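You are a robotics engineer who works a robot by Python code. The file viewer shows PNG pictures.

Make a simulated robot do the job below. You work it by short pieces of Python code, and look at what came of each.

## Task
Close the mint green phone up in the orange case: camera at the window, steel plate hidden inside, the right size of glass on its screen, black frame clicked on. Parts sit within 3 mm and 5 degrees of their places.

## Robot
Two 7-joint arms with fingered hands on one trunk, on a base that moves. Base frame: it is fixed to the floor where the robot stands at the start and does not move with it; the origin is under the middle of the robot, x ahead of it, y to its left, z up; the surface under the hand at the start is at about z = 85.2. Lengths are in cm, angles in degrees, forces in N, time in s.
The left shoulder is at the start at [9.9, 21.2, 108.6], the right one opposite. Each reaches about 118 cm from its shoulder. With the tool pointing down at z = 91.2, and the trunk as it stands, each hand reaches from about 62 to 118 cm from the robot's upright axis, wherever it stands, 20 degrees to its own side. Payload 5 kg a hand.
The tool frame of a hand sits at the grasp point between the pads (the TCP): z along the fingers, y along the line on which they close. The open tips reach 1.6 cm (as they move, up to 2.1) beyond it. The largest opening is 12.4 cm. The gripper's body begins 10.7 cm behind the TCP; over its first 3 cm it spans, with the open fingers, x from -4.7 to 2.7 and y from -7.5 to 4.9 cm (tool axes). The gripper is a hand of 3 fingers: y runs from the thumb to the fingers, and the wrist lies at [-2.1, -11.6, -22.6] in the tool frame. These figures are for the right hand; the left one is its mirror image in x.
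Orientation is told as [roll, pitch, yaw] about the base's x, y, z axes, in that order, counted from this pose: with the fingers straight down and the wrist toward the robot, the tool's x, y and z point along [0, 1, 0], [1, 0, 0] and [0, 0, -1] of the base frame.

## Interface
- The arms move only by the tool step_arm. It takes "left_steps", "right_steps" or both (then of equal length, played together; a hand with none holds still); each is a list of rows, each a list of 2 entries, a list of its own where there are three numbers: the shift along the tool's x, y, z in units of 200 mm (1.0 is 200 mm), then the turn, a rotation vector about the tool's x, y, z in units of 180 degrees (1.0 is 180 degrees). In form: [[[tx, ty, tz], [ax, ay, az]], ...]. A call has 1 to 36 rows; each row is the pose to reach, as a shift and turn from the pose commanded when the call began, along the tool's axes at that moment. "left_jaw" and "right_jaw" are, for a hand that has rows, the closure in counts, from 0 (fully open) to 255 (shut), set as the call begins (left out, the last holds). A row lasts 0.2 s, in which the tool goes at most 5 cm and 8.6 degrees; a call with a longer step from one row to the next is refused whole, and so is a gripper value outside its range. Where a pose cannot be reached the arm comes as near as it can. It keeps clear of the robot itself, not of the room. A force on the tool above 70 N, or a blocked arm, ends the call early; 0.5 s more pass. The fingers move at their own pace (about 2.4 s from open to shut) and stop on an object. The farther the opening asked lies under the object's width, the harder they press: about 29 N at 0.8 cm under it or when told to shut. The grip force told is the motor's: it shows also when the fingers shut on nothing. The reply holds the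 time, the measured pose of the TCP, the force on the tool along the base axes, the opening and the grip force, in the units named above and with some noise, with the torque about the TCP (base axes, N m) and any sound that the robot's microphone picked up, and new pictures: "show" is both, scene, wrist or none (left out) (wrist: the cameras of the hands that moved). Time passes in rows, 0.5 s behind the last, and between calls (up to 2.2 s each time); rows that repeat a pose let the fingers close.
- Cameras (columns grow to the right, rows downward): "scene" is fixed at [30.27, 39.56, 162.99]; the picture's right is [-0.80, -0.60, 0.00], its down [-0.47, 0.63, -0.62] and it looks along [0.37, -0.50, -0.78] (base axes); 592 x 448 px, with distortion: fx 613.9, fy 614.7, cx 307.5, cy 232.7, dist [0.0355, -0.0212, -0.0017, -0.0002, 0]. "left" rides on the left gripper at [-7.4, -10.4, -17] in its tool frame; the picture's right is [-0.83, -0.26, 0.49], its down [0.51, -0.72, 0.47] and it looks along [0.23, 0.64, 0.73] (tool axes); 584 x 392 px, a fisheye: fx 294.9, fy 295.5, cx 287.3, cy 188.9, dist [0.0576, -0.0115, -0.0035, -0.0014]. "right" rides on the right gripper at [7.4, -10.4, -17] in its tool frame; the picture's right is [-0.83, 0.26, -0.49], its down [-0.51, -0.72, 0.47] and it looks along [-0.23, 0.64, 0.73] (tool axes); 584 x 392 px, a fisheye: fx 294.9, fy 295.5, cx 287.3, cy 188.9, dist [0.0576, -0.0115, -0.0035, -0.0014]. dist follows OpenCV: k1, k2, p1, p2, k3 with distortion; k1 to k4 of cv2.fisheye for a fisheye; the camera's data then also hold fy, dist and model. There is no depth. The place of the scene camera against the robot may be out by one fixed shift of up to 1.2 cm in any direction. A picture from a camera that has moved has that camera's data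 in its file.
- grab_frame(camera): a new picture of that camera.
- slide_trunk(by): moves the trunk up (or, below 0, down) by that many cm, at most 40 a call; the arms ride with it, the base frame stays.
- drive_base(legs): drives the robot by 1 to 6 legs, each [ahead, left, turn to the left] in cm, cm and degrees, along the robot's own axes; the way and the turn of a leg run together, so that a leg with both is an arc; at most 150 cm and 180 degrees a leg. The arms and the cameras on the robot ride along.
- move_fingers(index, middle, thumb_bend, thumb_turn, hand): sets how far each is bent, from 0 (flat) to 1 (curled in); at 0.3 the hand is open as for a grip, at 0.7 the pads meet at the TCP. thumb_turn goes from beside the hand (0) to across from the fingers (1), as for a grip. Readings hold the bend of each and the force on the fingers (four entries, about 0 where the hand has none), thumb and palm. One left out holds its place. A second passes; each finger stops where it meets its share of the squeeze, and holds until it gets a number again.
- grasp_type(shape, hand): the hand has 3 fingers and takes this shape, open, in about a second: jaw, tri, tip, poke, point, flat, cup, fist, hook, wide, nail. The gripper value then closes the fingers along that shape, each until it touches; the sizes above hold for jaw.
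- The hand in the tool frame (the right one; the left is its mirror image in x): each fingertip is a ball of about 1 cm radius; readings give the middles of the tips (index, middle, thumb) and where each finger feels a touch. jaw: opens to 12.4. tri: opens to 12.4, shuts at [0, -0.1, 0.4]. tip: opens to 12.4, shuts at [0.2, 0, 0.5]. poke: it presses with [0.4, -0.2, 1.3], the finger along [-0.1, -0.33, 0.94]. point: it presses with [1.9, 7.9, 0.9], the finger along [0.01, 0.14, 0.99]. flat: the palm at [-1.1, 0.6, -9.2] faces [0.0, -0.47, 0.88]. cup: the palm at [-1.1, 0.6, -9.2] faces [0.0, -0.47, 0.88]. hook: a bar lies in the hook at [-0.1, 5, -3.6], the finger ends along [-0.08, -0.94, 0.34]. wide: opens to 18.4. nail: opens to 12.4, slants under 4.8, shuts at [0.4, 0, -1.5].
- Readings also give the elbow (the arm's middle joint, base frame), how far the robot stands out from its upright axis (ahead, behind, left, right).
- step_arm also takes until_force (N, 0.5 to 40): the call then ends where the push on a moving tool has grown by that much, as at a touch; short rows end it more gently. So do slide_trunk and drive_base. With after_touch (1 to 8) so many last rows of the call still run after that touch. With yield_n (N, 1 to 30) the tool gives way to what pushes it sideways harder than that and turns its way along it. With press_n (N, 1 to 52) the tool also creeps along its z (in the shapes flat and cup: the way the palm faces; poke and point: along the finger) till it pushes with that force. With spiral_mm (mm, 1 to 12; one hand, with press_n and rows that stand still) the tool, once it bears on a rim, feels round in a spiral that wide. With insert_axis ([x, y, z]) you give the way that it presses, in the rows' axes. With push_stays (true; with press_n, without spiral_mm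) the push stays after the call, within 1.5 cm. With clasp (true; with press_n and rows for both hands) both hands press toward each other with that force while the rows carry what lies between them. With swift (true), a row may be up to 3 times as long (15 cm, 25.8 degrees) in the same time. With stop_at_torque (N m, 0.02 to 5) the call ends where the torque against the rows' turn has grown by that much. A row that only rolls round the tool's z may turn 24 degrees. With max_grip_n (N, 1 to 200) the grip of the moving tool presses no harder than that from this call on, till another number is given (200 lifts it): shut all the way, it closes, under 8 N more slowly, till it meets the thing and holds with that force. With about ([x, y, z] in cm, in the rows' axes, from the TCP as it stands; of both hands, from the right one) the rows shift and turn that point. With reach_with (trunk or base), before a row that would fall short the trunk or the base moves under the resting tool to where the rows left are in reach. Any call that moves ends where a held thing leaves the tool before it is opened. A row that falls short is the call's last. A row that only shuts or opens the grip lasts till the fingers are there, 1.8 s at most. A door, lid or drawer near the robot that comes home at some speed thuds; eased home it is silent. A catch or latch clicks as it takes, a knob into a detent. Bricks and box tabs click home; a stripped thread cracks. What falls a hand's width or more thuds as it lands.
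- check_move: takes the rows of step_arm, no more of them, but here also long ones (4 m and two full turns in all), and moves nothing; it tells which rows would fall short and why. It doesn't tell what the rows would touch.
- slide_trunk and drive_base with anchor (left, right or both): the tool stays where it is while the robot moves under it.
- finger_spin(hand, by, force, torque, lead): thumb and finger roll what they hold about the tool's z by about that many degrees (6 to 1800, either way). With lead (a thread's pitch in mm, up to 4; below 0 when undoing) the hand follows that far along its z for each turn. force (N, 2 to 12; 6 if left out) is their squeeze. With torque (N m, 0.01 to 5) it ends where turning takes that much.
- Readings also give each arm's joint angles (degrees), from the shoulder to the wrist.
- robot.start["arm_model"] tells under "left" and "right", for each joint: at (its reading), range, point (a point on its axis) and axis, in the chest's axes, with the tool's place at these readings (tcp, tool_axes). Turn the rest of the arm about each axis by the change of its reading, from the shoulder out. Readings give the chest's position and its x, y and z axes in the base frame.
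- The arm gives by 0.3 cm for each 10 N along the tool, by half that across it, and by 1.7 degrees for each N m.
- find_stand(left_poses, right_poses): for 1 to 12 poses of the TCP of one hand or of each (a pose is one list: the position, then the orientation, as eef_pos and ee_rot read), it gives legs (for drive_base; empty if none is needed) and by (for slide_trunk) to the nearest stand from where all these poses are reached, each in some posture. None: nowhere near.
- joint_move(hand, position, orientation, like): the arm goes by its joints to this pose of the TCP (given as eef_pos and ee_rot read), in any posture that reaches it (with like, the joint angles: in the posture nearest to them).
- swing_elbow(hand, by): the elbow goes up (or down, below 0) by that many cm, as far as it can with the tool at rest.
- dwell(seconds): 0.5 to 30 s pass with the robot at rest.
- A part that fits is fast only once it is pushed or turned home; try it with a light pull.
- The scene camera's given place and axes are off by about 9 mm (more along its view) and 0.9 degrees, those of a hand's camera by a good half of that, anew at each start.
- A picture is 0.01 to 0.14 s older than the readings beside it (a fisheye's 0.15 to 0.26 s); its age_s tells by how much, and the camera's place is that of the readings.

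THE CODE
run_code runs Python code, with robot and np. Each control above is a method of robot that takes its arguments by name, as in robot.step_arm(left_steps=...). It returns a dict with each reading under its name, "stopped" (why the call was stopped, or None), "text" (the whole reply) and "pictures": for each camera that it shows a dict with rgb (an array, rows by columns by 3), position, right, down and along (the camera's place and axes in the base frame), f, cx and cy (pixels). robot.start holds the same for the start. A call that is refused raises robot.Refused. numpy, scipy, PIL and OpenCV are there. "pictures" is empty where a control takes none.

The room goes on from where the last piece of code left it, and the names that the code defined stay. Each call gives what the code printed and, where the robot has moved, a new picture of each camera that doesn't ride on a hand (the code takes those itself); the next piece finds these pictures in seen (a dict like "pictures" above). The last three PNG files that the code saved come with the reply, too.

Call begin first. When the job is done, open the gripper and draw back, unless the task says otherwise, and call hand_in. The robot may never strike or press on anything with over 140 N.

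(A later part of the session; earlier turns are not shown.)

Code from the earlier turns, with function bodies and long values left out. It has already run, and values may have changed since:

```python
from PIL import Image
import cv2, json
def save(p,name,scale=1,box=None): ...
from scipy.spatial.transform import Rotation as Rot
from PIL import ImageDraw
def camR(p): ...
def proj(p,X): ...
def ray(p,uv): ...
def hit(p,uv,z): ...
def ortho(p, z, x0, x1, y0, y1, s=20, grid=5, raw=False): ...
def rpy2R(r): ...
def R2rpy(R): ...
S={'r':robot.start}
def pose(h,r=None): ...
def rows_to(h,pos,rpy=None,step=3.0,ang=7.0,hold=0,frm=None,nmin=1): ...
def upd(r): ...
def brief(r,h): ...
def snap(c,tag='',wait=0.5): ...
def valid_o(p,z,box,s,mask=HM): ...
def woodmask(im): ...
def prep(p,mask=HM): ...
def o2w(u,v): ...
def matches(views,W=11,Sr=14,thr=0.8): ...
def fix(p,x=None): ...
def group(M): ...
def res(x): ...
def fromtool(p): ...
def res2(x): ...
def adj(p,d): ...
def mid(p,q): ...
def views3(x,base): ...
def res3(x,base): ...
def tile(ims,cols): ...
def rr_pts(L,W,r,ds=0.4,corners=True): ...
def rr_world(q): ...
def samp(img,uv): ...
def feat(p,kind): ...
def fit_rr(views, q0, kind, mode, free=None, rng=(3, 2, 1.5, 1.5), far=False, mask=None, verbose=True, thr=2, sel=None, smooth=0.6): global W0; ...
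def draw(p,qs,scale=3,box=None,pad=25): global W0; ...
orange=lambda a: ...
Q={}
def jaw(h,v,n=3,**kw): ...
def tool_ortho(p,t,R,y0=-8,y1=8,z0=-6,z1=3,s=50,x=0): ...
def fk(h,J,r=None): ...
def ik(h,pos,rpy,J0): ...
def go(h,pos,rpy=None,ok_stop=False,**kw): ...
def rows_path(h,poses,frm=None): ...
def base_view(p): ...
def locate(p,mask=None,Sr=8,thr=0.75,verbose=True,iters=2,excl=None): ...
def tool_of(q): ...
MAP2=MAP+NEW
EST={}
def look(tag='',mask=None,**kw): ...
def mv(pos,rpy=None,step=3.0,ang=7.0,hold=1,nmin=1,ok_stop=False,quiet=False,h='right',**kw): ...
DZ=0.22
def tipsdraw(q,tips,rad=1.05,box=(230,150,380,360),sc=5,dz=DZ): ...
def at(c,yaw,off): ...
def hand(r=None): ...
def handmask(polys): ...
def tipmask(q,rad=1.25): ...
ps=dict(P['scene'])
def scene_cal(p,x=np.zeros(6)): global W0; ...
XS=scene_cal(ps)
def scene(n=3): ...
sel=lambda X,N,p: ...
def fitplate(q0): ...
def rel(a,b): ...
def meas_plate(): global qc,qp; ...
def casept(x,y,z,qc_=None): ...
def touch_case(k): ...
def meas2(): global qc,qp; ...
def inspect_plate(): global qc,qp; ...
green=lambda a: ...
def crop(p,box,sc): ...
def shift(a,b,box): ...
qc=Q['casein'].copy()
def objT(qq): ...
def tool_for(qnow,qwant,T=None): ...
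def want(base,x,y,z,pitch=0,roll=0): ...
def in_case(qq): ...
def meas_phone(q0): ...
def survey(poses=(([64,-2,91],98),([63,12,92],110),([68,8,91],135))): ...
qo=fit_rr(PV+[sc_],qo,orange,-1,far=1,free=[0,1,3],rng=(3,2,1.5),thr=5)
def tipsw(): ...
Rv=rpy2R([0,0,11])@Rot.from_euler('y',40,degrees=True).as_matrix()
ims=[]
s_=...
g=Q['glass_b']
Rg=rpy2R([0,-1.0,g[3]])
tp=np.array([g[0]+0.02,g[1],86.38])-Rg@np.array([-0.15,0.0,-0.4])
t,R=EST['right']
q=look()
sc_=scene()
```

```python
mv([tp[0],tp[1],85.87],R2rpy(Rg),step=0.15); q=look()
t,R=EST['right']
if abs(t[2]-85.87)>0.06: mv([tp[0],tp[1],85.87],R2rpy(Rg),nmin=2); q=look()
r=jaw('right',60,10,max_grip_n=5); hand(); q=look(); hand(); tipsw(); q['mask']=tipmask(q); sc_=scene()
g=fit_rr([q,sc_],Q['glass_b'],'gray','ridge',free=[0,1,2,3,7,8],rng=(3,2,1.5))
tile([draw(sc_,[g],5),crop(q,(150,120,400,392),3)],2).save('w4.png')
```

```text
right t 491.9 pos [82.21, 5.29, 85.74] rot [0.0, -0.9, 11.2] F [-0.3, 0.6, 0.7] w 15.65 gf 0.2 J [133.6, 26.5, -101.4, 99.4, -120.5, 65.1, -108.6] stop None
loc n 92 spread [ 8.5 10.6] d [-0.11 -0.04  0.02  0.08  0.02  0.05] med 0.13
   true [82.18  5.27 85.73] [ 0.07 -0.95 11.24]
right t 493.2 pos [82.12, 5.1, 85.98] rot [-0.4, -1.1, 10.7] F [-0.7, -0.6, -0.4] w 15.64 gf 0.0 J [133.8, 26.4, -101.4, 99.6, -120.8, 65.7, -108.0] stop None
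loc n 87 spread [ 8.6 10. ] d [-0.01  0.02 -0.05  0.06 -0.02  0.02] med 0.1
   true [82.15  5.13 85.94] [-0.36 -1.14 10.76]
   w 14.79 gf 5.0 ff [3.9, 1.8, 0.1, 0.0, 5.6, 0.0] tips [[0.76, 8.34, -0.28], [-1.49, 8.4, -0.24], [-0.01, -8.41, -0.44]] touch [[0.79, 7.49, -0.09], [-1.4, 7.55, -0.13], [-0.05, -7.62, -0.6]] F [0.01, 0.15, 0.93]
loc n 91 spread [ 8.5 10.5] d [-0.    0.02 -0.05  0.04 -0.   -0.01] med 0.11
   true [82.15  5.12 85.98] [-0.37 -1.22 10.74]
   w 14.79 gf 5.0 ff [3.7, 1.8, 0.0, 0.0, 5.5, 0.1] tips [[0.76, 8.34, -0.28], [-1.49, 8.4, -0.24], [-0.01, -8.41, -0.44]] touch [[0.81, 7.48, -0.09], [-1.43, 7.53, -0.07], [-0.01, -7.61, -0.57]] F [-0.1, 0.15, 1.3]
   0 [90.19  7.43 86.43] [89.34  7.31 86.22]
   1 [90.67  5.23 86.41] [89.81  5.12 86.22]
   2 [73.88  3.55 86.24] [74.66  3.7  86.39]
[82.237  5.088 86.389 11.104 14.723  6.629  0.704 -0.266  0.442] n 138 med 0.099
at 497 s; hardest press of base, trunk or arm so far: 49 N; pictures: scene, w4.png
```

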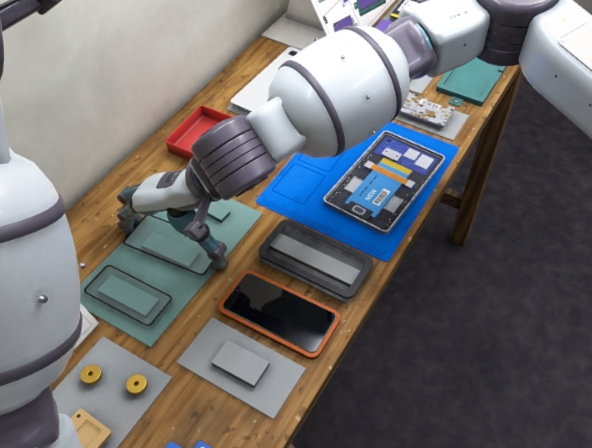

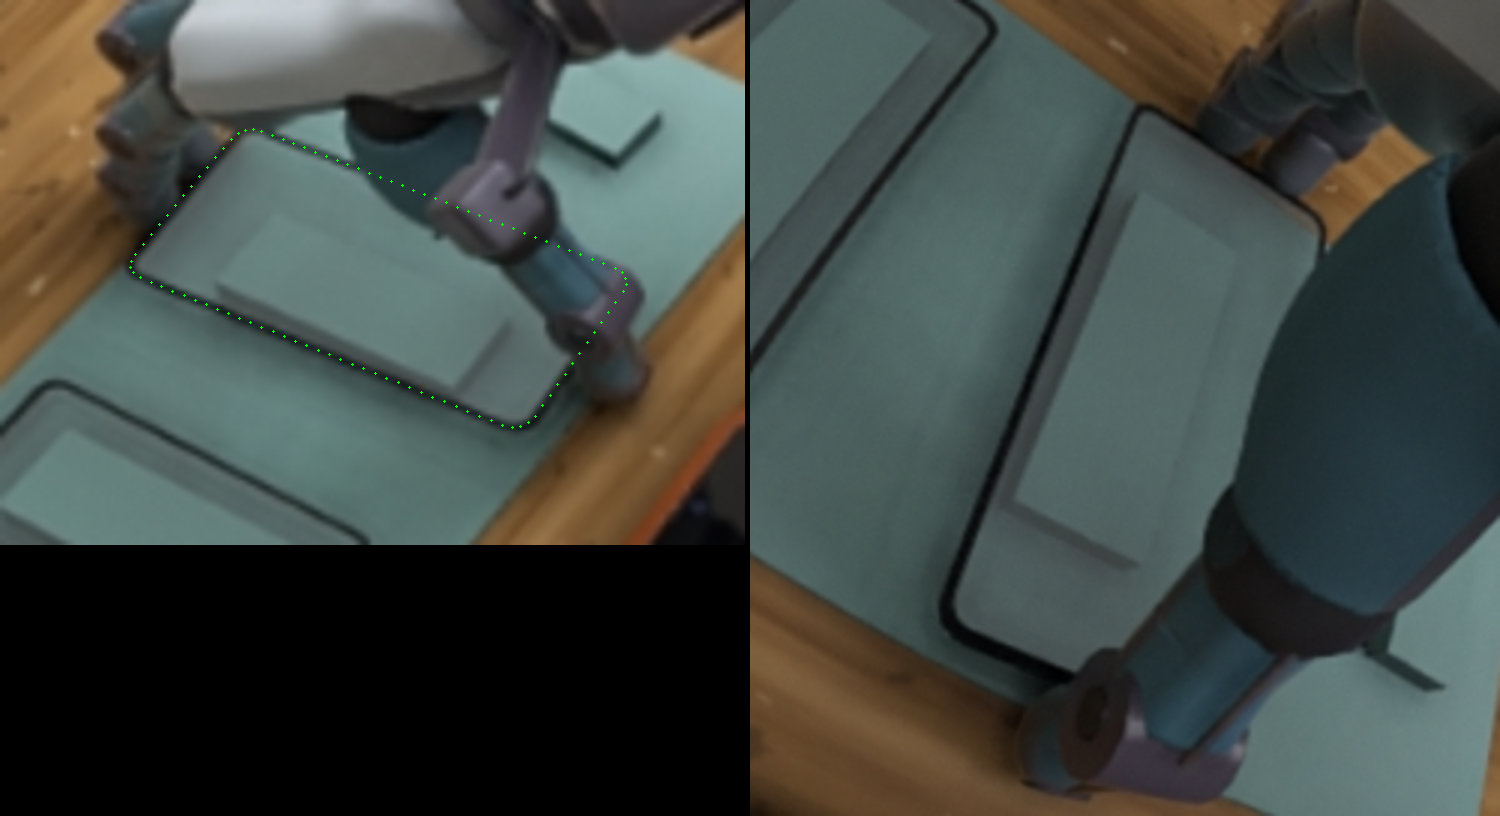

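```python
jaw('right',40,5); q=look(); t,R=EST['right']
mv([t[0],t[1]+0.05,85.82],[-0.1,-0.4,11.0],nmin=3,hold=2); q=look()
r=jaw('right',60,10,max_grip_n=5); hand(); q=look(); hand(); tipsw(); q['mask']=tipmask(q); sc_=scene()
g=fit_rr([q,sc_],Q['glass_b'],'gray','ridge',free=[0,1,2,3,7,8],rng=(3,2,1.5))
```

```text
loc n 88 spread [ 8.6 10. ] d [-0.01  0.01 -0.06  0.06 -0.01  0.02] med 0.12
   true [82.15  5.13 85.93] [-0.36 -1.14 10.77]
right t 500.4 pos [82.17, 5.18, 85.79] rot [0.0, -0.4, 10.9] F [-0.1, -0.2, 0.2] w 15.45 gf 0.1 J [133.7, 26.3, -101.2, 99.1, -119.7, 65.6, -108.7] stop None
loc n 89 spread [ 8.3 10.6] d [ 0.02 -0.01  0.03  0.04 -0.03 -0.04] med 0.1
   true [82.16  5.26 85.84] [ 0.07 -0.37 10.76]
   w 14.75 gf 4.9 ff [4.7, 1.5, 0.0, 0.1, 5.8, 0.1] tips [[0.88, 8.21, -0.3], [-1.52, 8.34, -0.19], [-0.02, -8.58, -0.47]] touch [[0.83, 7.54, -0.32], [-1.49, 7.41, -0.3], [0.05, -7.63, -0.51]] F [0.3, 0.0, 0.76]
loc n 90 spread [ 8.3 10.7] d [ 0.   -0.02  0.05  0.06 -0.06 -0.04] med 0.14
   true [82.15  5.26 85.89] [ 0.1  -0.44 10.76]
   w 14.75 gf 5.4 ff [4.7, 1.6, 0.0, 0.0, 5.8, 0.0] tips [[0.88, 8.21, -0.3], [-1.52, 8.34, -0.19], [-0.02, -8.58, -0.47]] touch [[0.87, 7.53, -0.39], [-1.49, 7.53, -0.31], [-0.05, -7.62, -0.53]] F [0.31, 0.24, 1.13]
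   0 [90.05  7.65 86.26] [89.38  7.52 86.34]
   1 [90.63  5.32 86.14] [89.82  5.2  86.26]
   2 [73.72  3.63 86.3 ] [74.67  3.78 86.36]
[82.234  5.009 86.305 11.634 14.723  6.629  0.704 -0.171 -0.372] n 134 med 0.103
at 504 s; hardest press of base, trunk or arm so far: 49 N; pictures: scene
```

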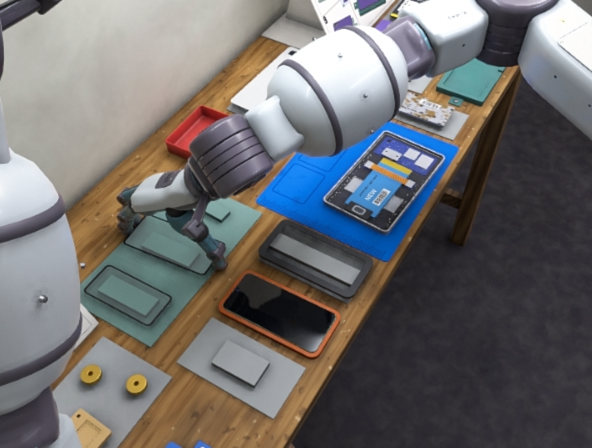

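```python
t,R=EST['right']; r=mv(t+[0,0,0.7],None,step=0.25,hold=1,ok_stop=True); hand()
for k in range(4):
    q=look(verbose=False); hand(); q['mask']=tipmask(q); sc_=scene()
    g=fit_rr([q,sc_],g+[0,0,0.6*(k==0),0,0,0,0,0,0],'gray','ridge',free=[0,1,2,3,7,8],rng=(4,3,2,1.5))
    if S['r']['right_gripper_force']<1.5: break
    upd(robot.dwell(seconds=1))
tile([draw(sc_,[g],5),draw(q,[g],3)],2).save('w5.png')
```

```text
right t 505.0 pos [82.06, 5.21, 86.49] rot [0.0, -0.3, 10.7] F [0.3, -1.3, -0.4] w 14.74 gf 4.4 J [134.1, 26.4, -100.9, 99.3, -119.3, 65.9, -108.9] stop None
   w 14.74 gf 4.4 ff [4.0, 1.7, 0.0, 0.1, 5.8, 0.0] tips [[0.88, 8.21, -0.3], [-1.52, 8.34, -0.19], [-0.02, -8.58, -0.47]] touch [[0.91, 7.44, -0.24], [-1.51, 7.56, -0.31], [-0.03, -7.61, -0.64]] F [0.3, -1.3, -0.4]
   true [82.08  5.2  86.51] [ 0.06 -0.39 10.75]
   w 14.74 gf 5.1 ff [4.0, 1.9, 0.0, 0.0, 5.9, 0.1] tips [[0.88, 8.21, -0.3], [-1.52, 8.34, -0.19], [-0.02, -8.58, -0.47]] touch [[0.82, 7.52, -0.17], [-1.53, 7.51, -0.27], [0.08, -7.66, -0.53]] F [0.2, 0.19, -0.03]
[82.158  4.931 86.899 11.787 14.723  6.629  0.704 -3.421 -0.027] n 135 med 0.103
   true [82.08  5.21 86.51] [ 0.06 -0.39 10.76]
   w 14.64 gf 5.3 ff [4.1, 2.1, 0.1, 0.1, 6.1, 0.1] tips [[0.8, 8.17, -0.32], [-1.47, 8.25, -0.04], [-0.02, -8.58, -0.47]] touch [[0.73, 7.48, -0.23], [-1.59, 7.52, -0.24], [0.0, -7.56, -0.46]] F [0.17, -0.4, -0.08]
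[82.149  4.937 86.905 11.642 14.723  6.629  0.704 -1.103  0.221] n 134 med 0.168
   true [82.07  5.21 86.51] [ 0.06 -0.38 10.75]
   w 14.63 gf 4.7 ff [4.0, 2.3, 0.1, 0.1, 6.2, 0.0] tips [[0.8, 8.17, -0.32], [-1.47, 8.25, -0.04], [-0.02, -8.58, -0.47]] touch [[0.76, 7.47, -0.27], [-1.59, 7.53, -0.2], [-0.04, -7.6, -0.47]] F [0.01, 0.34, -0.35]
[82.153  4.928 86.898 11.578 14.723  6.629  0.704 -0.986  0.215] n 133 med 0.123
   true [82.08  5.2  86.51] [ 0.06 -0.38 10.75]
   w 14.68 gf 4.8 ff [4.3, 2.0, 0.0, 0.0, 6.1, 0.0] tips [[0.8, 8.17, -0.32], [-1.5, 8.3, -0.19], [-0.02, -8.58, -0.47]] touch [[0.84, 7.51, -0.16], [-1.51, 7.5, -0.23], [0.02, -7.58, -0.48]] F [0.01, 0.33, 0.19]
[82.179  4.916 86.865 11.697 14.723  6.629  0.704 -1.86  -0.013] n 132 med 0.111
at 511 s; hardest press of base, trunk or arm so far: 49 N; pictures: scene, w5.png
```

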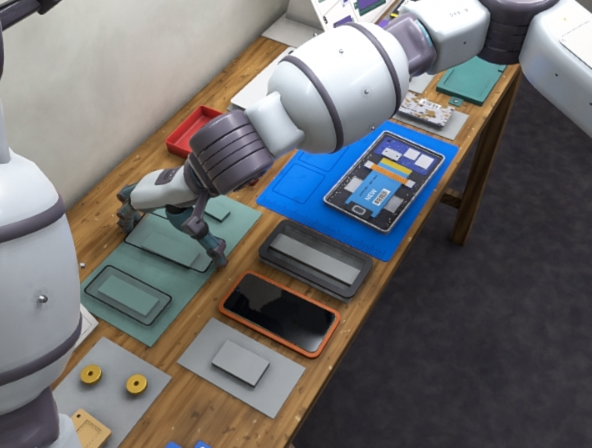

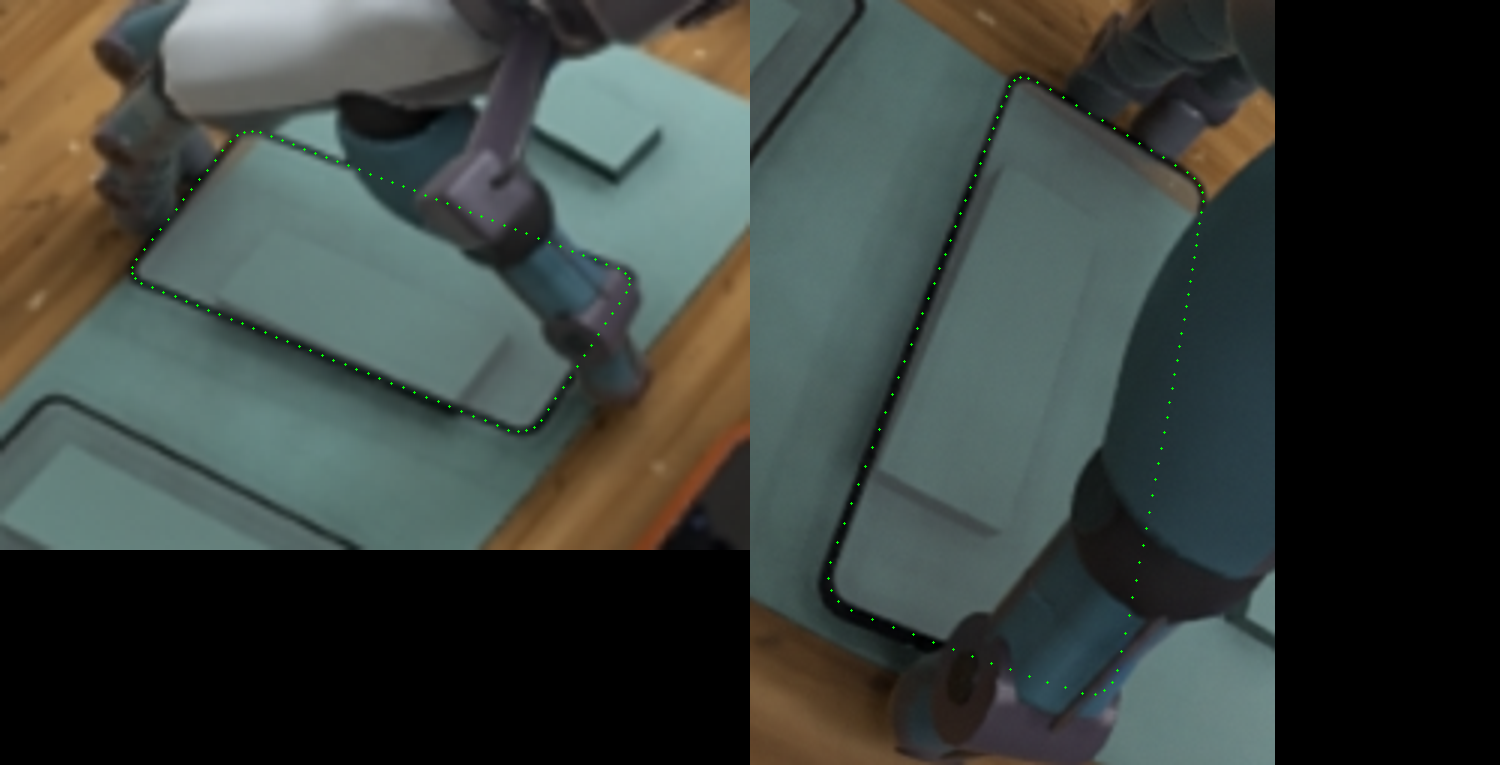

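```python
qc[:2]=[61.43,4.80]; qc[3]=7.25
T0=EST['right']; g0=g.copy()
w=want(g0,0,0,87.7); w[7]=-0.5; tp,rp=tool_for(g0,w,T0); print(tp,rp)
t,R=T0; mv([t[0],t[1],88.3],None,step=0.6,hold=0,quiet=True)
mv([tp[0],tp[1],88.3],rp,step=1.8,hold=0); hand()
mv(tp,rp,step=0.4); q=look(); hand(); q['mask']=tipmask(q); sc_=scene()
def predict(g0,T0,T1):
    p0,R0_=objT(g0); D=T1[1]@T0[1].T; p=T1[0]+[0,0,DZ]+D@(p0-T0[0]-[0,0,DZ]); e=Rot.from_matrix(D@R0_).as_euler('xyz',degrees=True)
    o=g0.copy(); o[:3]=p; o[3]=e[2]; o[7:9]=e[:2]; return o
gp=predict(g0,T0,EST['right']); print('pred',in_case(gp))
g=fit_rr([q,sc_],gp,'gray','ridge',free=[0,1,2,3,7,8],rng=(2,1.5),thr=6); print('fit',in_case(g))
tile([draw(sc_,[gp],5),draw(q,[gp],3)],2).save('w6.png')
```

```text
[61.35121623  5.09703943 87.35474488] [ 1.41579822 -0.34888008  6.29060288]
right t 514.9 pos [61.5, 4.96, 88.38] rot [1.4, -0.5, 6.7] F [0.2, -1.1, -0.2] w 14.68 gf 5.5 J [138.0, 30.8, -99.6, 129.3, -122.0, 82.0, -83.4] stop None
   w 14.68 gf 5.5 ff [4.1, 1.8, 0.0, 0.1, 5.9, 0.0] tips [[0.8, 8.17, -0.32], [-1.5, 8.3, -0.19], [-0.02, -8.58, -0.47]] touch [[0.8, 7.52, -0.19], [-1.51, 7.57, -0.22], [0.05, -7.62, -0.37]] F [0.2, -1.1, -0.2]
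right t 515.8 pos [61.5, 4.93, 87.5] rot [1.4, -0.4, 6.7] F [0.5, 0.1, -0.5] w 14.71 gf 5.1 J [137.3, 30.7, -100.1, 129.2, -122.9, 81.8, -83.1] stop None
loc n 159 spread [17.1  7.7] d [ 0.05 -0.08 -0.03 -0.1  -0.03  0.02] med 0.12
   true [61.51  4.92 87.42] [ 1.29 -0.4   6.7 ]
   w 14.71 gf 4.5 ff [5.0, 1.7, 0.1, 0.0, 6.7, 0.1] tips [[0.83, 8.2, -0.36], [-1.5, 8.3, -0.19], [-0.02, -8.58, -0.47]] touch [[0.95, 7.51, -0.17], [-1.47, 7.59, -0.17], [0.03, -7.57, -0.36]] F [-0.15, -0.2, 0.04]
pred [ 0.14 -0.2   0.41 87.76 -0.63 -0.05]
[61.634  4.574 87.552  8.11  14.723  6.629  0.704 -1.75  -0.051] n 85 med 0.149
fit [ 0.17 -0.25  0.86 87.55 -1.75 -0.05]
at 516 s; hardest press of base, trunk or arm so far: 49 N; pictures: scene, w6.png
```

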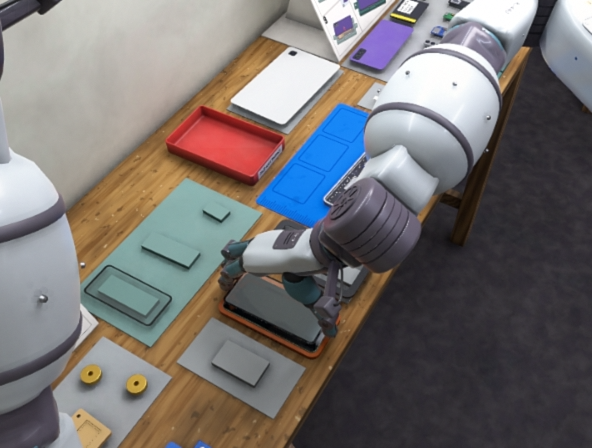

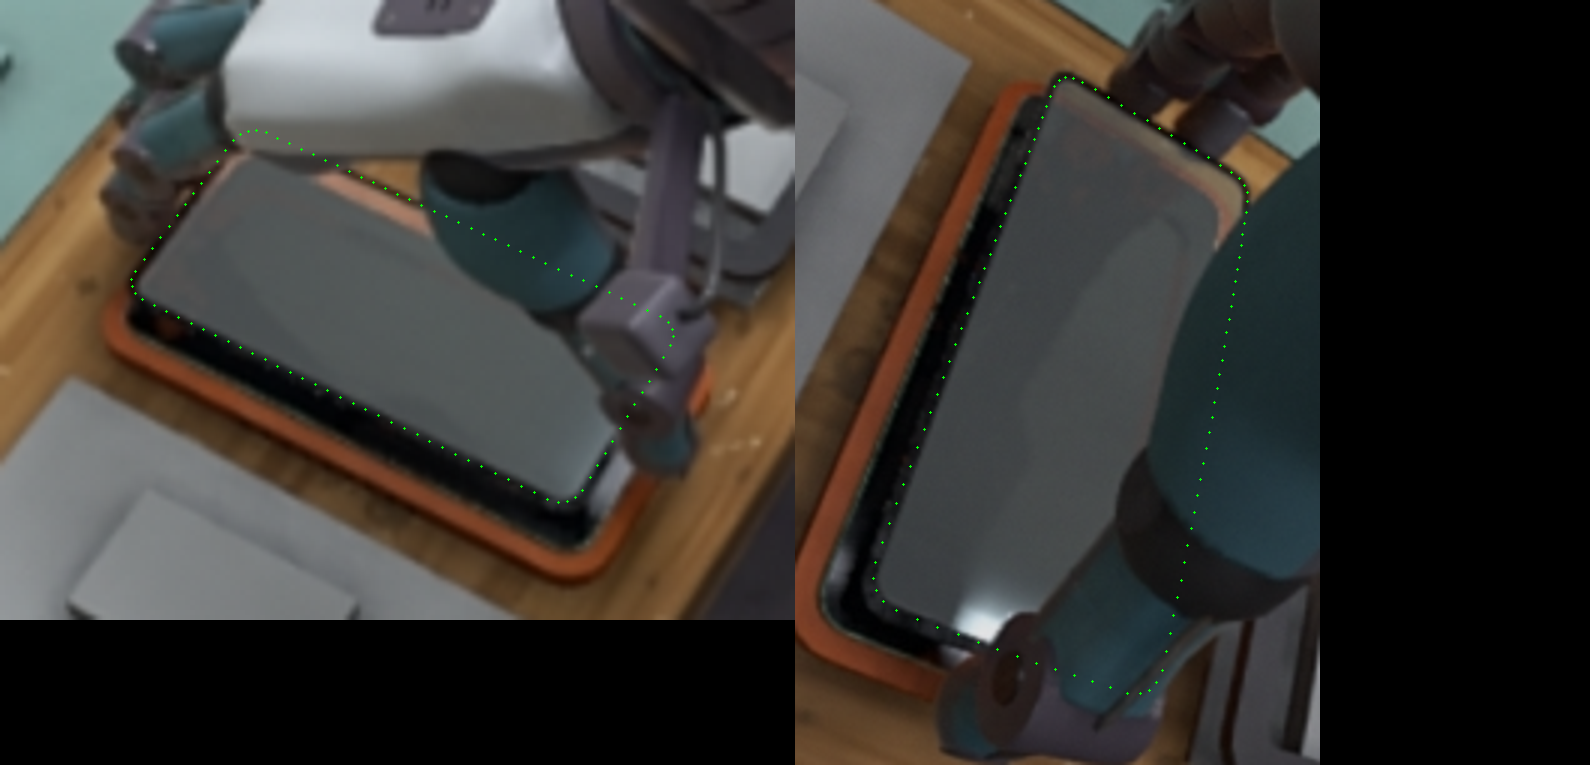

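```python
ex=casept(1,0,0)-casept(0,0,0); ey=casept(0,1,0)-casept(0,0,0)
def look_now():
    p=snap('right',wait=0); q=locate(p); t,R=tool_of(q); EST['right']=(t,R); q['T']=(t,R); return q
t,R=EST['right']; rp=R2rpy(R); rp[2]-=0.65; rp[0]+=0.6; T1=EST['right']; g1=(g+gp)/2; g1[2]=87.6
tt=t-0.15*ex+0.23*ey; tt[2]=86.75
r=mv(tt,rp,step=0.4,hold=1,ok_stop=True); hand()
if not r['stopped']:
    q=look_now(); q['mask']=tipmask(q); sc_=scene(1)
    gp=predict(g1,T1,EST['right']); print('pred',in_case(gp))
    t,R=EST['right']; e=rel(gp,qc); rp=R2rpy(R); rp[2]-=e[2]
    tt=t-e[0]*ex-e[1]*ey; tt[2]=86.58
    if np.hypot(e[0],e[1])>0.07:
        r=mv(tt,rp,nmin=1,hold=0,ok_stop=True); hand()
r=jaw('right',36,3); hand()
t,R=EST['right'] or pose('right'); mv(t+[0,0,4],None,step=1); q=look(); sc_=scene()
tile([crop(sc_,(205,255,355,370),5),crop(q,(120,120,380,392),3)],2).save('w7.png')
```

```text
right t 517.0 pos [61.34, 5.2, 86.93] rot [1.7, -0.1, 6.1] F [-0.4, 0.6, -0.4] w 14.71 gf 4.8 J [136.6, 30.4, -100.3, 129.2, -123.5, 81.9, -82.1] stop None
   w 14.71 gf 4.8 ff [5.0, 1.8, 0.0, 0.0, 6.7, 0.0] tips [[0.83, 8.2, -0.36], [-1.5, 8.3, -0.19], [-0.02, -8.58, -0.47]] touch [[0.89, 7.51, -0.26], [-1.47, 7.44, -0.25], [-0.03, -7.51, -0.43]] F [-0.4, 0.6, -0.4]
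loc n 163 spread [17.4  7.8] d [ 0.06 -0.12  0.13  0.03 -0.01 -0.01] med 0.12
pred [ 0.05 -0.01  0.09 87.17 -0.75  0.21]
   w 15.77 gf 0.1 ff [0.0, 0.0, 0.0, 0.1, 0.1, 0.0] tips [[0.94, 8.82, -0.69], [-1.48, 8.83, -0.57], [0.03, -8.96, -0.89]] touch None F [0.0, 0.21, 0.0]
right t 520.1 pos [61.24, 5.21, 90.67] rot [1.7, -0.1, 6.1] F [-0.4, 0.4, 0.3] w 15.77 gf 0.1 J [139.4, 30.8, -97.9, 129.1, -118.9, 82.7, -83.7] stop None
loc n 181 spread [17.3  7.8] d [-0.02 -0.07 -0.04 -0.02 -0.07  0.09] med 0.1
   true [61.2   5.16 90.71] [ 1.68 -0.16  6.21]
at 521 s; hardest press of base, trunk or arm so far: 49 N; pictures: scene, w7.png
```

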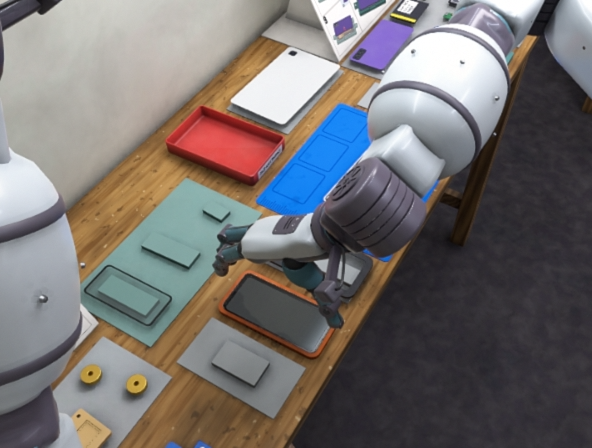

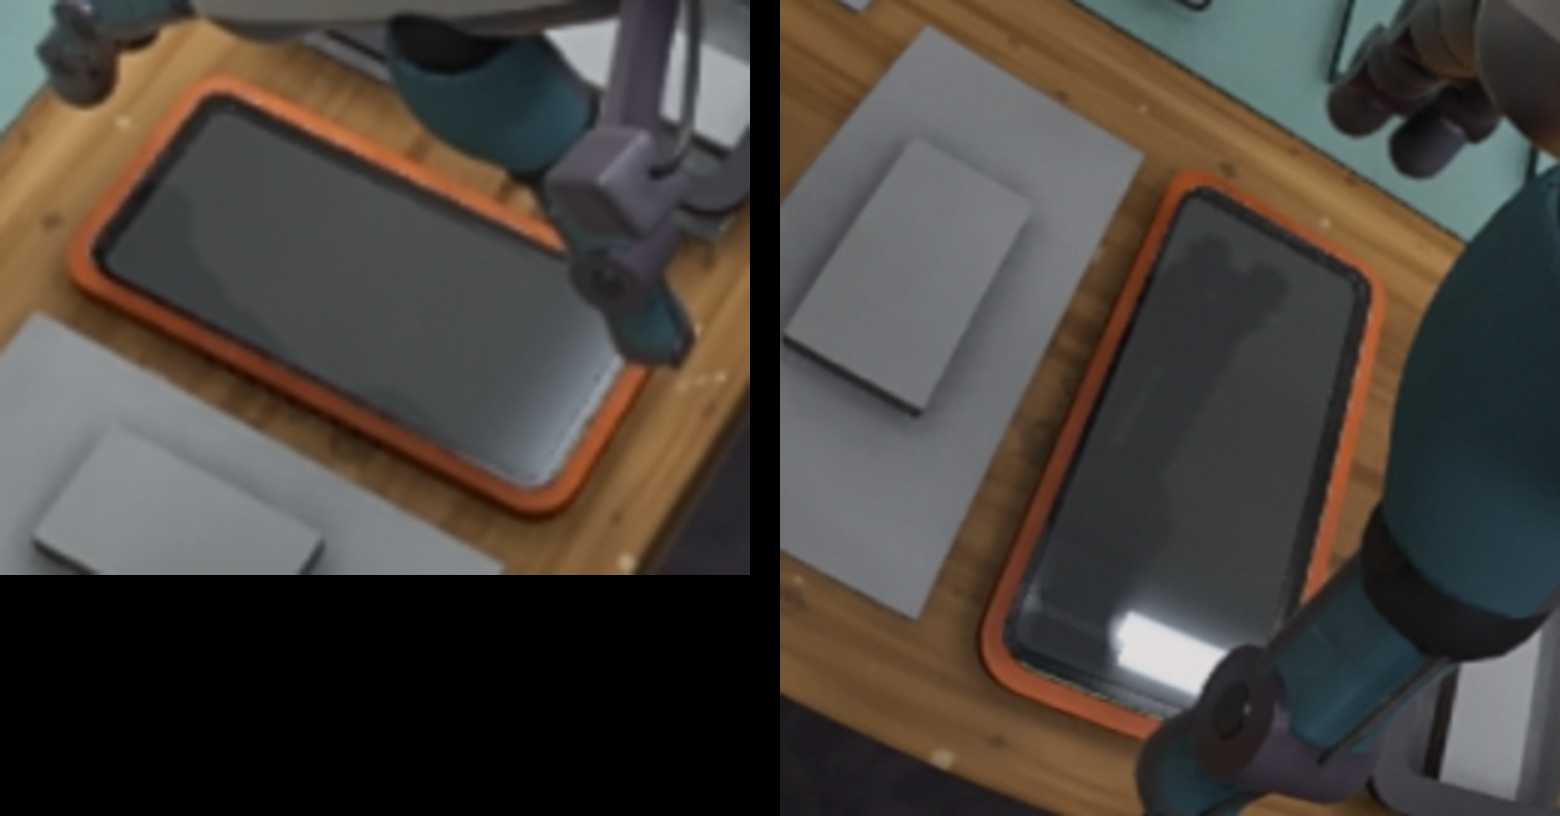

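```python
gi=fit_rr(MAP2,Q['glass']+[0,0,0,0,-.2,-.2,-.1,0,0],'gray',-1,rng=(2,1.5))
mv([62,-2,94],[0,0,0],quiet=True); upd(robot.grasp_type(shape='jaw',hand='right')); jaw('right',0,4,max_grip_n=15)
PV=survey((([62,-4,92],-20),([63,-3,92],10),([65,4,93],50)))
mv([64,-12,96],[0,0,30],quiet=True); sc_=scene()
g0=gi.copy(); g0[:3]=casept(0,0,86.38); g0[3]=7.25
gg=fit_rr(PV+[sc_],g0,'gray',-1,free=[0,1,2,3,7,8],rng=(3,2,1.5),thr=4)
qo=fit_rr(PV+[sc_],qo,orange,-1,far=1,free=[0,1,3],rng=(3,2,1.5),thr=5); print('glass in case',rel(gg,qo))
def local_ortho(p,c,z,L=10,W=5.5,s=40):
    a_=np.radians(c[3]); xs=np.linspace(L,-L,int(2*L*s)); ys=np.linspace(W,-W,int(2*W*s)); XX,YY=np.meshgrid(xs,ys,indexing='ij')
    X=np.stack([c[0]+np.cos(a_)*XX-np.sin(a_)*YY,c[1]+np.sin(a_)*XX+np.cos(a_)*YY,XX*0+z],-1); uv=proj(p,X).astype(np.float32)
    return Image.fromarray(cv2.remap(p['rgb'],uv[...,0],uv[...,1],cv2.INTER_CUBIC))
tile([local_ortho(v,qo,86.35) for v in PV+[sc_]],4).save('w8.png')
```

```text
[81.947  6.096 86.408  9.114 14.364  6.348  0.587  0.     0.   ] n 1084 med 0.194
loc n 143 spread [8.7 8.8] d [-0.06 -0.01  0.07  0.1  -0.    0.12] med 0.08
   true [61.99 -3.87 92.1 ] [  0.19  -0.24 -20.24]
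loc n 159 spread [14.8  9.7] d [-0.07  0.05  0.02 -0.02 -0.04  0.01] med 0.11
   true [63.05 -3.16 91.93] [0.31 0.18 9.97]
loc n 130 spread [10.5 14. ] d [ 0.02 -0.02 -0.03 -0.07 -0.02  0.02] med 0.07
   true [64.97  4.07 92.96] [-0.   -0.11 49.84]
[61.152  5.077 86.399  7.323 14.364  6.348  0.587  0.197 -0.203] n 282 med 0.157
[61.384  4.761 85.972  7.166 16.927  8.618  1.52   0.     0.   ] n 328 med 0.307
glass in case [-0.19115298  0.34271493  0.1573838 ]
at 533 s; hardest press of base, trunk or arm so far: 49 N; pictures: scene, w8.png
```

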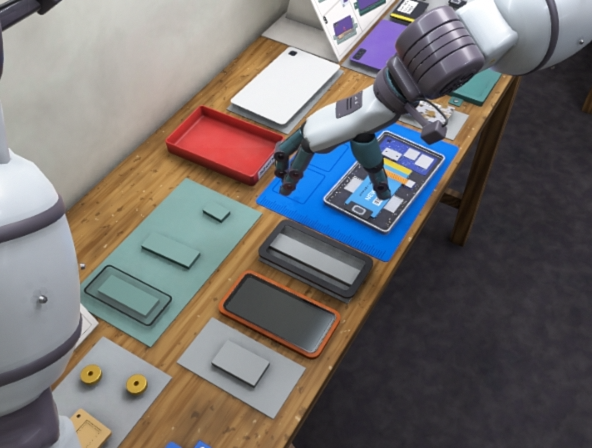

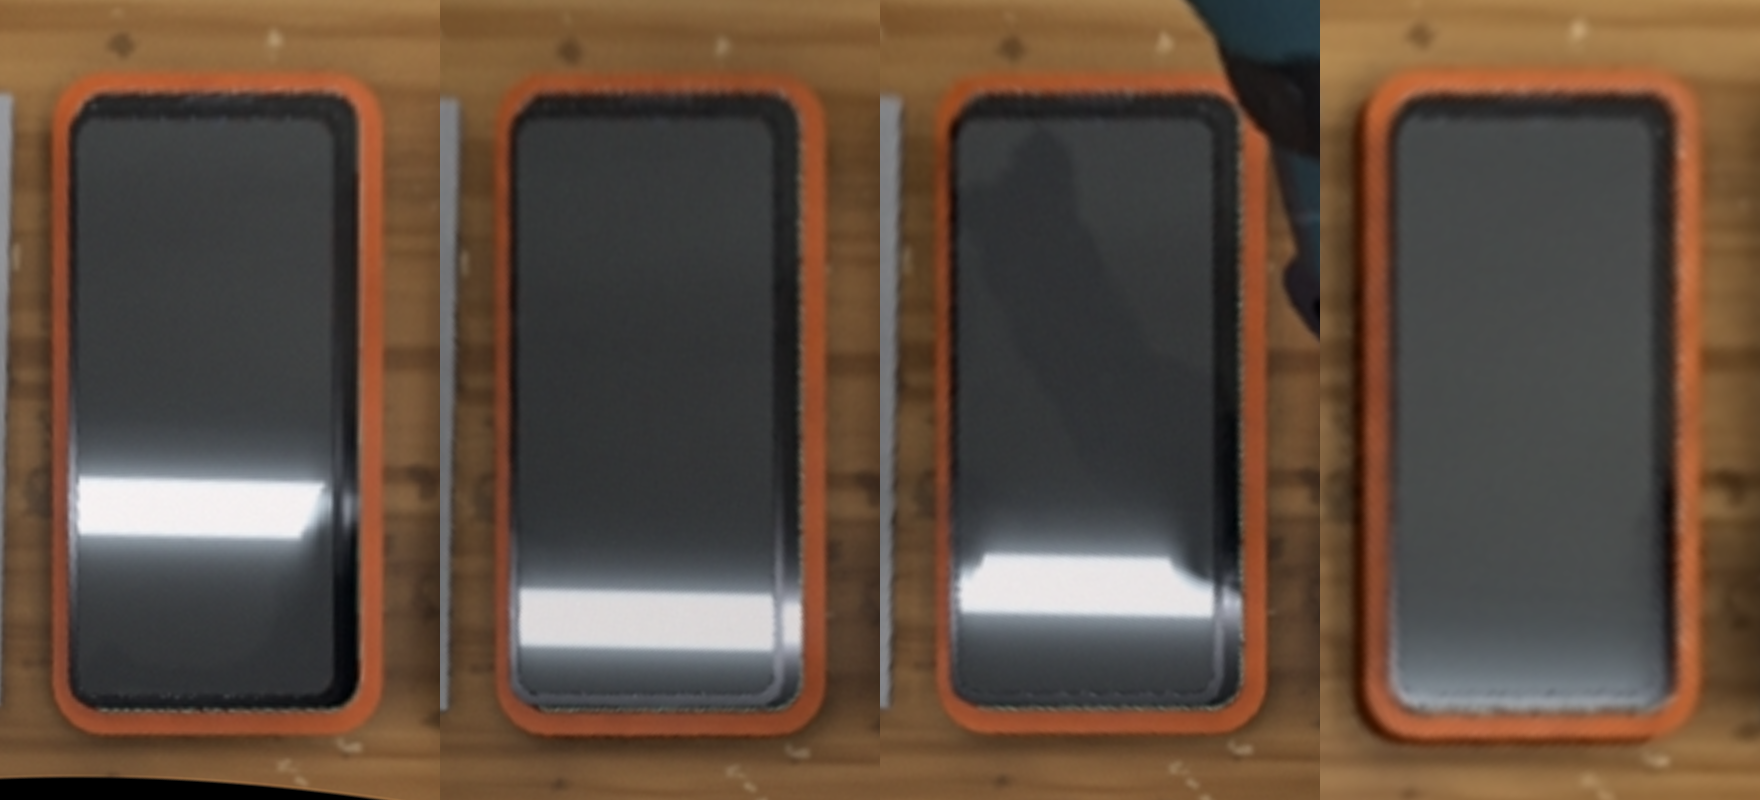

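```python
qc[:2]=qo[:2]; qc[3]=qo[3]
mv([68,-14,98],[0,0,-40],ang=8,quiet=True); mv([68,-14,98],[0,0,-130],ang=8,quiet=True); mv([68,-12,98],[0,0,-200],ang=8,quiet=True); mv([63,-4,97],[0,0,-262],ang=8)
print(S['r']['right_elbow'],S['r']['stands out'])
upd(robot.grasp_type(shape='flat',hand='right')); upd(robot.dwell(seconds=1.5)); hand(); q=look()
mt_=np.array(S['r']['right_fingertips'][1])
def meas_glass(sel_=None,show=True):
    global gg,qo
    s_=scene()
    gg=fit_rr([s_],gg,'gray',-1,free=[0,1,3],rng=(3,2,1.5),thr=4,sel=sel_,verbose=False)
    qo=fit_rr([s_],qo,orange,-1,far=1,free=[0,1,3],rng=(3,2,1.5),thr=5,sel=sel_,verbose=False)
    print('glass',gg[:4].round(2),'case',qo[:4].round(2),'rel',rel(gg,qo).round(2)); return s_
gg[7:9]=0; gg[2]=86.39; meas_glass()
tp=at(casept(-0.9,1.3,87.08),98,mt_)
mv(tp+[0,0,4],[0,0,98],quiet=True); mv(tp+[0,0,0.4],[0,0,98],step=0.8); q=look()
r=mv(tp-[0,0,0.6],[0,0,98],step=0.06,hold=0,until_force=2.2,ok_stop=True); q=look(); hand(); tipsw()
nf=lambda X,N,p:~((X[:,0]<63)&(X[:,0]>55.5)&(X[:,1]<4.3))
sc_=meas_glass(nf); draw(sc_,[gg,qo],6).save('n0.png')
```

```text
right t 543.3 pos [63.04, -3.9, 96.98] rot [0.3, 0.1, 98.2] F [-0.5, -0.2, -0.4] w 11.85 gf 0.0 J [152.8, 43.6, -113.0, 110.7, -45.6, 52.6, 132.0] stop None
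[43.07, -51.77, 126.07] [93.8, 29.5, 54.0, 60.6]
   w 11.9 gf 0.0 ff [0.0, 0.0, 0.0, 0.1, 0.0, 0.1] tips [[1.53, 11.77, -3.01], [-1.67, 13.09, -2.4], [5.17, 7.06, -5.79]] touch None F [-0.06, 0.02, 0.0]
loc n 131 spread [19.2  8.3] d [-0.02 -0.04 -0.04 -0.07 -0.1   0.04] med 0.06
   true [62.95 -4.08 96.96] [ 0.17  0.11 98.31]
glass [61.19  5.1  86.39  7.38] case [61.43  4.7  85.97  7.44] rel [-0.19  0.42 -0.05]
right t 548.8 pos [60.6, -7.2, 85.11] rot [0.2, 0.1, 97.7] F [0.4, -0.1, -0.1] w 11.9 gf 0.0 J [145.6, 47.8, -118.3, 116.0, -54.4, 44.6, 130.2] stop None
loc n 83 spread [3.7 5.9] d [-0.03  0.05 -0.   -0.02  0.02 -0.1 ] med 0.07
   true [60.5  -7.37 85.12] [ 0.14  0.09 97.74]
right t 553.3 pos [60.56, -6.93, 84.47] rot [-0.3, -0.7, 98.2] F [-0.1, 0.5, 2.2] w 11.9 gf 0.0 J [146.4, 47.8, -119.4, 116.4, -53.3, 43.3, 128.7] stop stopped in row 18 (right hand): the force on the tool changed by as much as was asked; the commanded pose now lies on the row's line, as far along as the tool got
loc n 74 spread [3.9 6.2] d [-0.02  0.04 -0.03 -0.05  0.01 -0.04] med 0.07
   true [60.47 -7.08 84.45] [-0.3  -0.88 98.11]
   w 11.9 gf 0.1 ff [0.1, 2.7, 0.1, 0.0, 0.1, 0.0] tips [[1.53, 11.77, -3.01], [-1.58, 13.02, -2.28], [5.17, 7.06, -5.79]] touch [None, [-1.49, 13.03, -1.53], None] F [0.38, 0.21, 2.62]
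   0 [57.29  4.3  87.63] None
   1 [60.19  5.99 86.93] [60.11  6.   86.18]
   2 [54.34 -0.92 90.32] None
glass [61.04  5.32 86.39  6.46] case [61.43  4.71 85.97  7.27] rel [-0.31  0.66 -0.81]
at 554 s; hardest press of base, trunk or arm so far: 49 N; pictures: scene, n0.png
```

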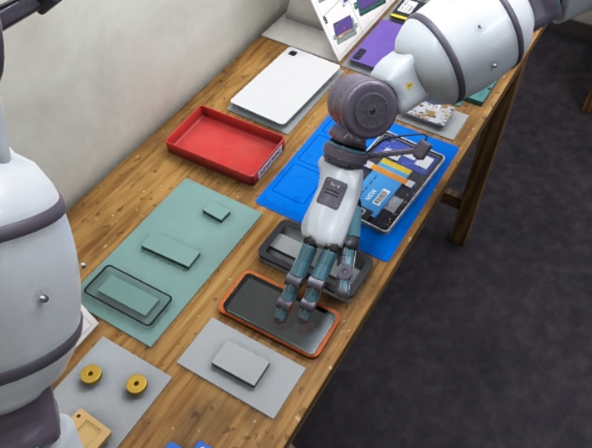

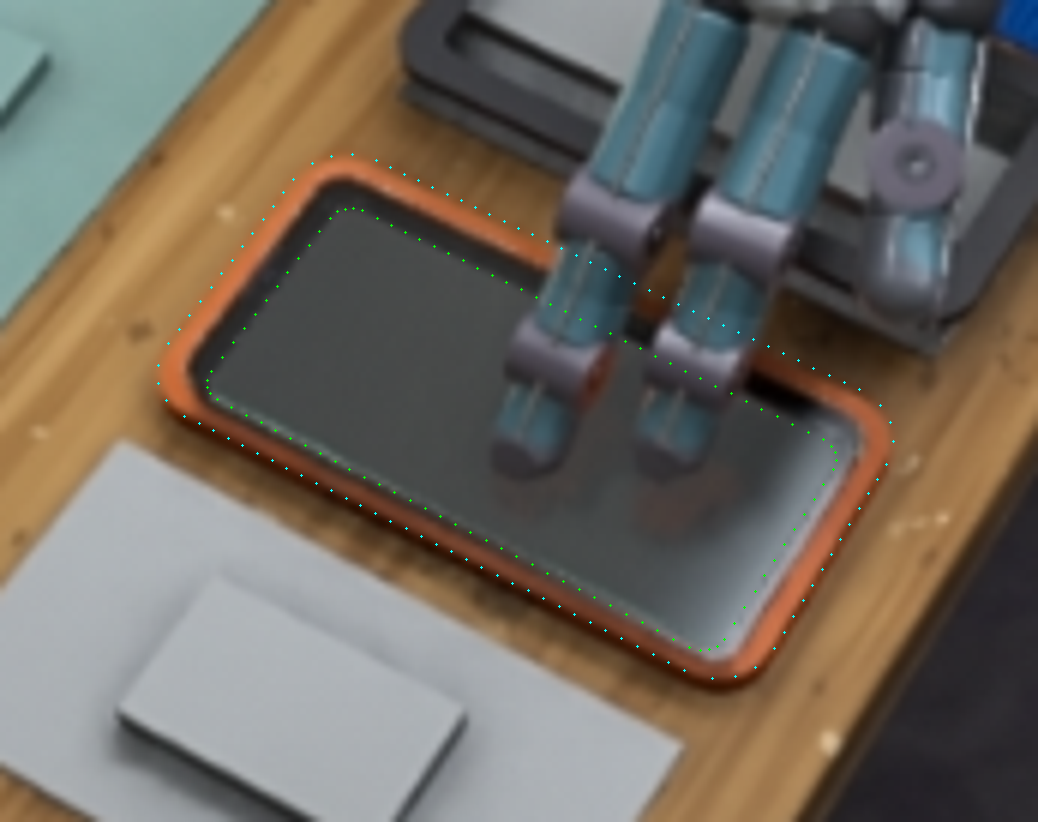

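```python
GT=np.array([61.45,4.81,7.25])
def slide(gain=0.8,dz=0):
    e=GT-gg[[0,1,3]]; t,R=EST['right']; tip=t+R@mt_
    D=Rot.from_euler('z',float(np.clip(e[2],-2,2))*gain,degrees=True).as_matrix(); c=np.r_[gg[:2],tip[2]]
    tn=c+D@(t-c)+np.r_[e[:2]*gain,dz]
    mv(tn,R2rpy(D@R),step=0.15,hold=2,quiet=True); hand(); return meas_glass(nf)
for k in range(5):
    f=S['r']['right_finger forces'][1]; sc_=slide(dz=-0.05 if f<1 else (0.04 if f>3.5 else 0))
    e=GT-gg[[0,1,3]]; print('   err',e.round(2))
    if np.hypot(e[0],e[1])<0.06 and abs(e[2])<0.4: break
draw(sc_,[gg,qo],6).save('n1.png')
```

```text
w 11.9 gf 0.0 ff [0.0, 2.7, 0.0, 0.0, 0.0, 0.0] tips [[1.53, 11.77, -3.01], [-1.58, 13.06, -2.3], [5.17, 7.06, -5.79]] touch [None, [-1.62, 13.06, -1.6], None] F [-0.07, 0.36, 2.64]
glass [60.79  4.92 86.39  6.82] case [61.45  4.69 85.97  7.28] rel [-0.62  0.32 -0.46]
   err [ 0.66 -0.11  0.43]
   w 11.9 gf 0.0 ff [0.0, 3.3, 0.1, 0.0, 0.1, 0.0] tips [[1.53, 11.77, -3.01], [-1.46, 13.06, -2.38], [5.17, 7.06, -5.79]] touch [None, [-1.52, 13.05, -1.61], None] F [-0.4, 0.29, 3.28]
glass [60.78  4.8  86.39  6.4 ] case [61.46  4.68 85.97  7.31] rel [-0.66  0.21 -0.9 ]
   err [0.67 0.01 0.85]
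   w 11.9 gf 0.1 ff [0.0, 4.7, 0.0, 0.0, 0.0, 0.0] tips [[1.53, 11.77, -3.01], [-1.59, 12.92, -2.09], [5.17, 7.06, -5.79]] touch [None, [-1.59, 12.93, -1.52], None] F [-0.07, 0.4, 3.19]
glass [60.81  4.84 86.39  6.39] case [61.44  4.7  85.97  7.06] rel [-0.61  0.22 -0.67]
   err [ 0.64 -0.03  0.86]
   w 11.9 gf 0.2 ff [0.1, 2.0, 0.0, 0.1, 0.1, 0.0] tips [[1.53, 11.77, -3.01], [-1.47, 13.12, -2.28], [5.17, 7.06, -5.79]] touch [None, [-1.48, 13.06, -1.5], None] F [-0.23, -0.42, 2.26]
glass [60.83  4.78 86.39  4.9 ] case [61.45  4.66 85.97  7.19] rel [-0.6   0.2  -2.29]
   err [0.62 0.03 2.35]
   w 11.9 gf 0.1 ff [0.0, 2.7, 0.1, 0.0, 0.0, 0.1] tips [[1.53, 11.77, -3.01], [-1.51, 13.07, -2.4], [5.17, 7.06, -5.79]] touch [None, [-1.56, 13.12, -1.63], None] F [-0.47, -0.58, 2.55]
glass [60.95  4.69 86.39  7.31] case [61.58  4.72 85.97  7.39] rel [-0.63  0.05 -0.08]
   err [ 0.5   0.12 -0.06]
at 563 s; hardest press of base, trunk or arm so far: 49 N; pictures: scene, n1.png
```

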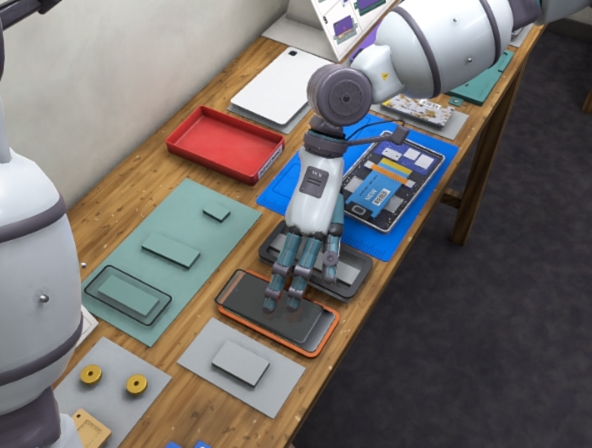

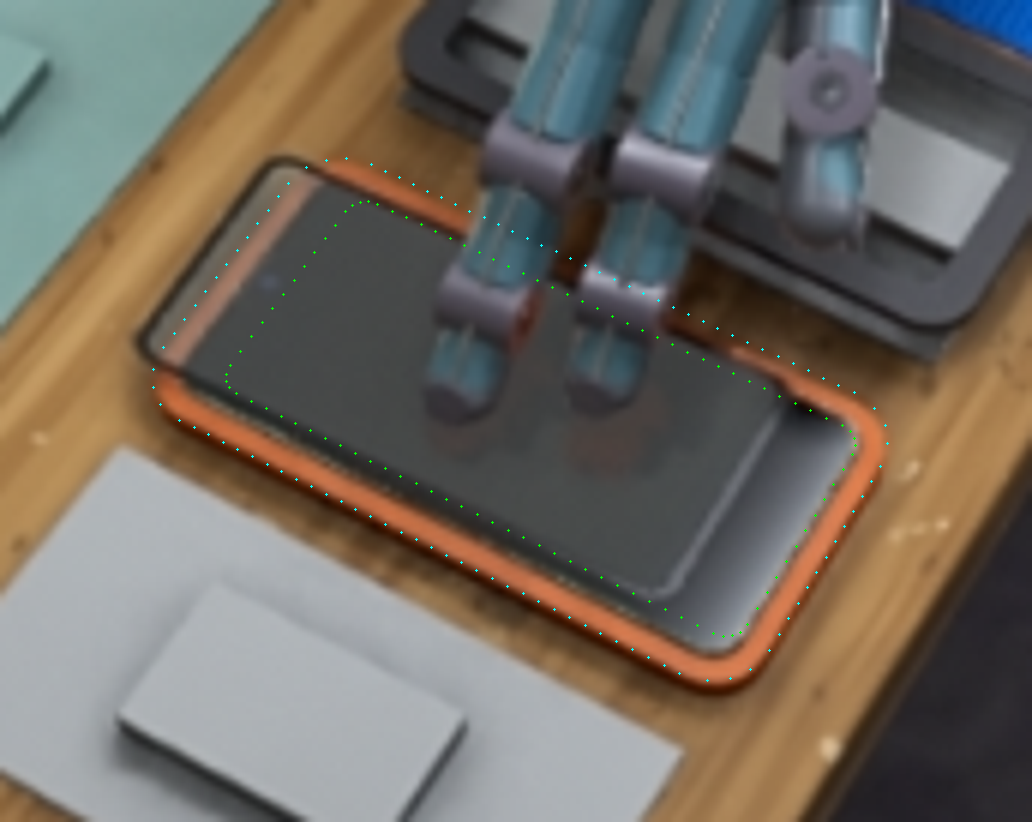

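```python
sc_=scene()
ps0=adj(ps,XS)
# bias of an all-round outer fit of the case in the scene camera, from the start picture
cs=lambda X,N,p:((X[:,0]<59)&(X[:,1]>3.0))|((X[:,1]>7.3)&(X[:,0]<66))
Q['case0']=Q['case'].copy(); Q['case0'][3]=8.0; Q['case0'][:2]=[61.6,4.265]
b0=fit_rr([ps0],Q['case0'],orange,-1,free=[0,1,3],rng=(3,2,1.5),thr=5,sel=cs)-Q['case0']
def case_scene(s_):
    o=Q['case0'].copy(); o[[0,1,3]]=qc[[0,1,3]]
    return fit_rr([s_],o+b0,orange,-1,free=[0,1,3],rng=(3,2,1.5),thr=5,sel=cs,verbose=False)-b0
print('case now',case_scene(sc_)[:4].round(2))
g1=gg.copy(); g1[:2]=[63.3,4.7]; g1[3]=9
gsel=lambda X,N,p:(N[:,0]>-0.5)&~((X[:,0]<66)&(X[:,0]>57)&(N[:,1]<-0.5))
g1=fit_rr([sc_],g1,'gray',-1,free=[0,1,3],rng=(5,3,2,1.5),thr=4,sel=gsel)
draw(sc_,[g1,case_scene(sc_)],6).save('n2.png')
```

```text
[61.441  4.426 85.972  8.03  16.927  8.618  1.52   0.     0.   ] n 39 med 0.087
case now [61.52  4.83 85.97  7.12]
[63.164  4.933 86.39   8.09  14.364  6.348  0.587  0.     0.   ] n 61 med 0.197
at 563 s; hardest press of base, trunk or arm so far: 49 N; pictures: n2.png
```

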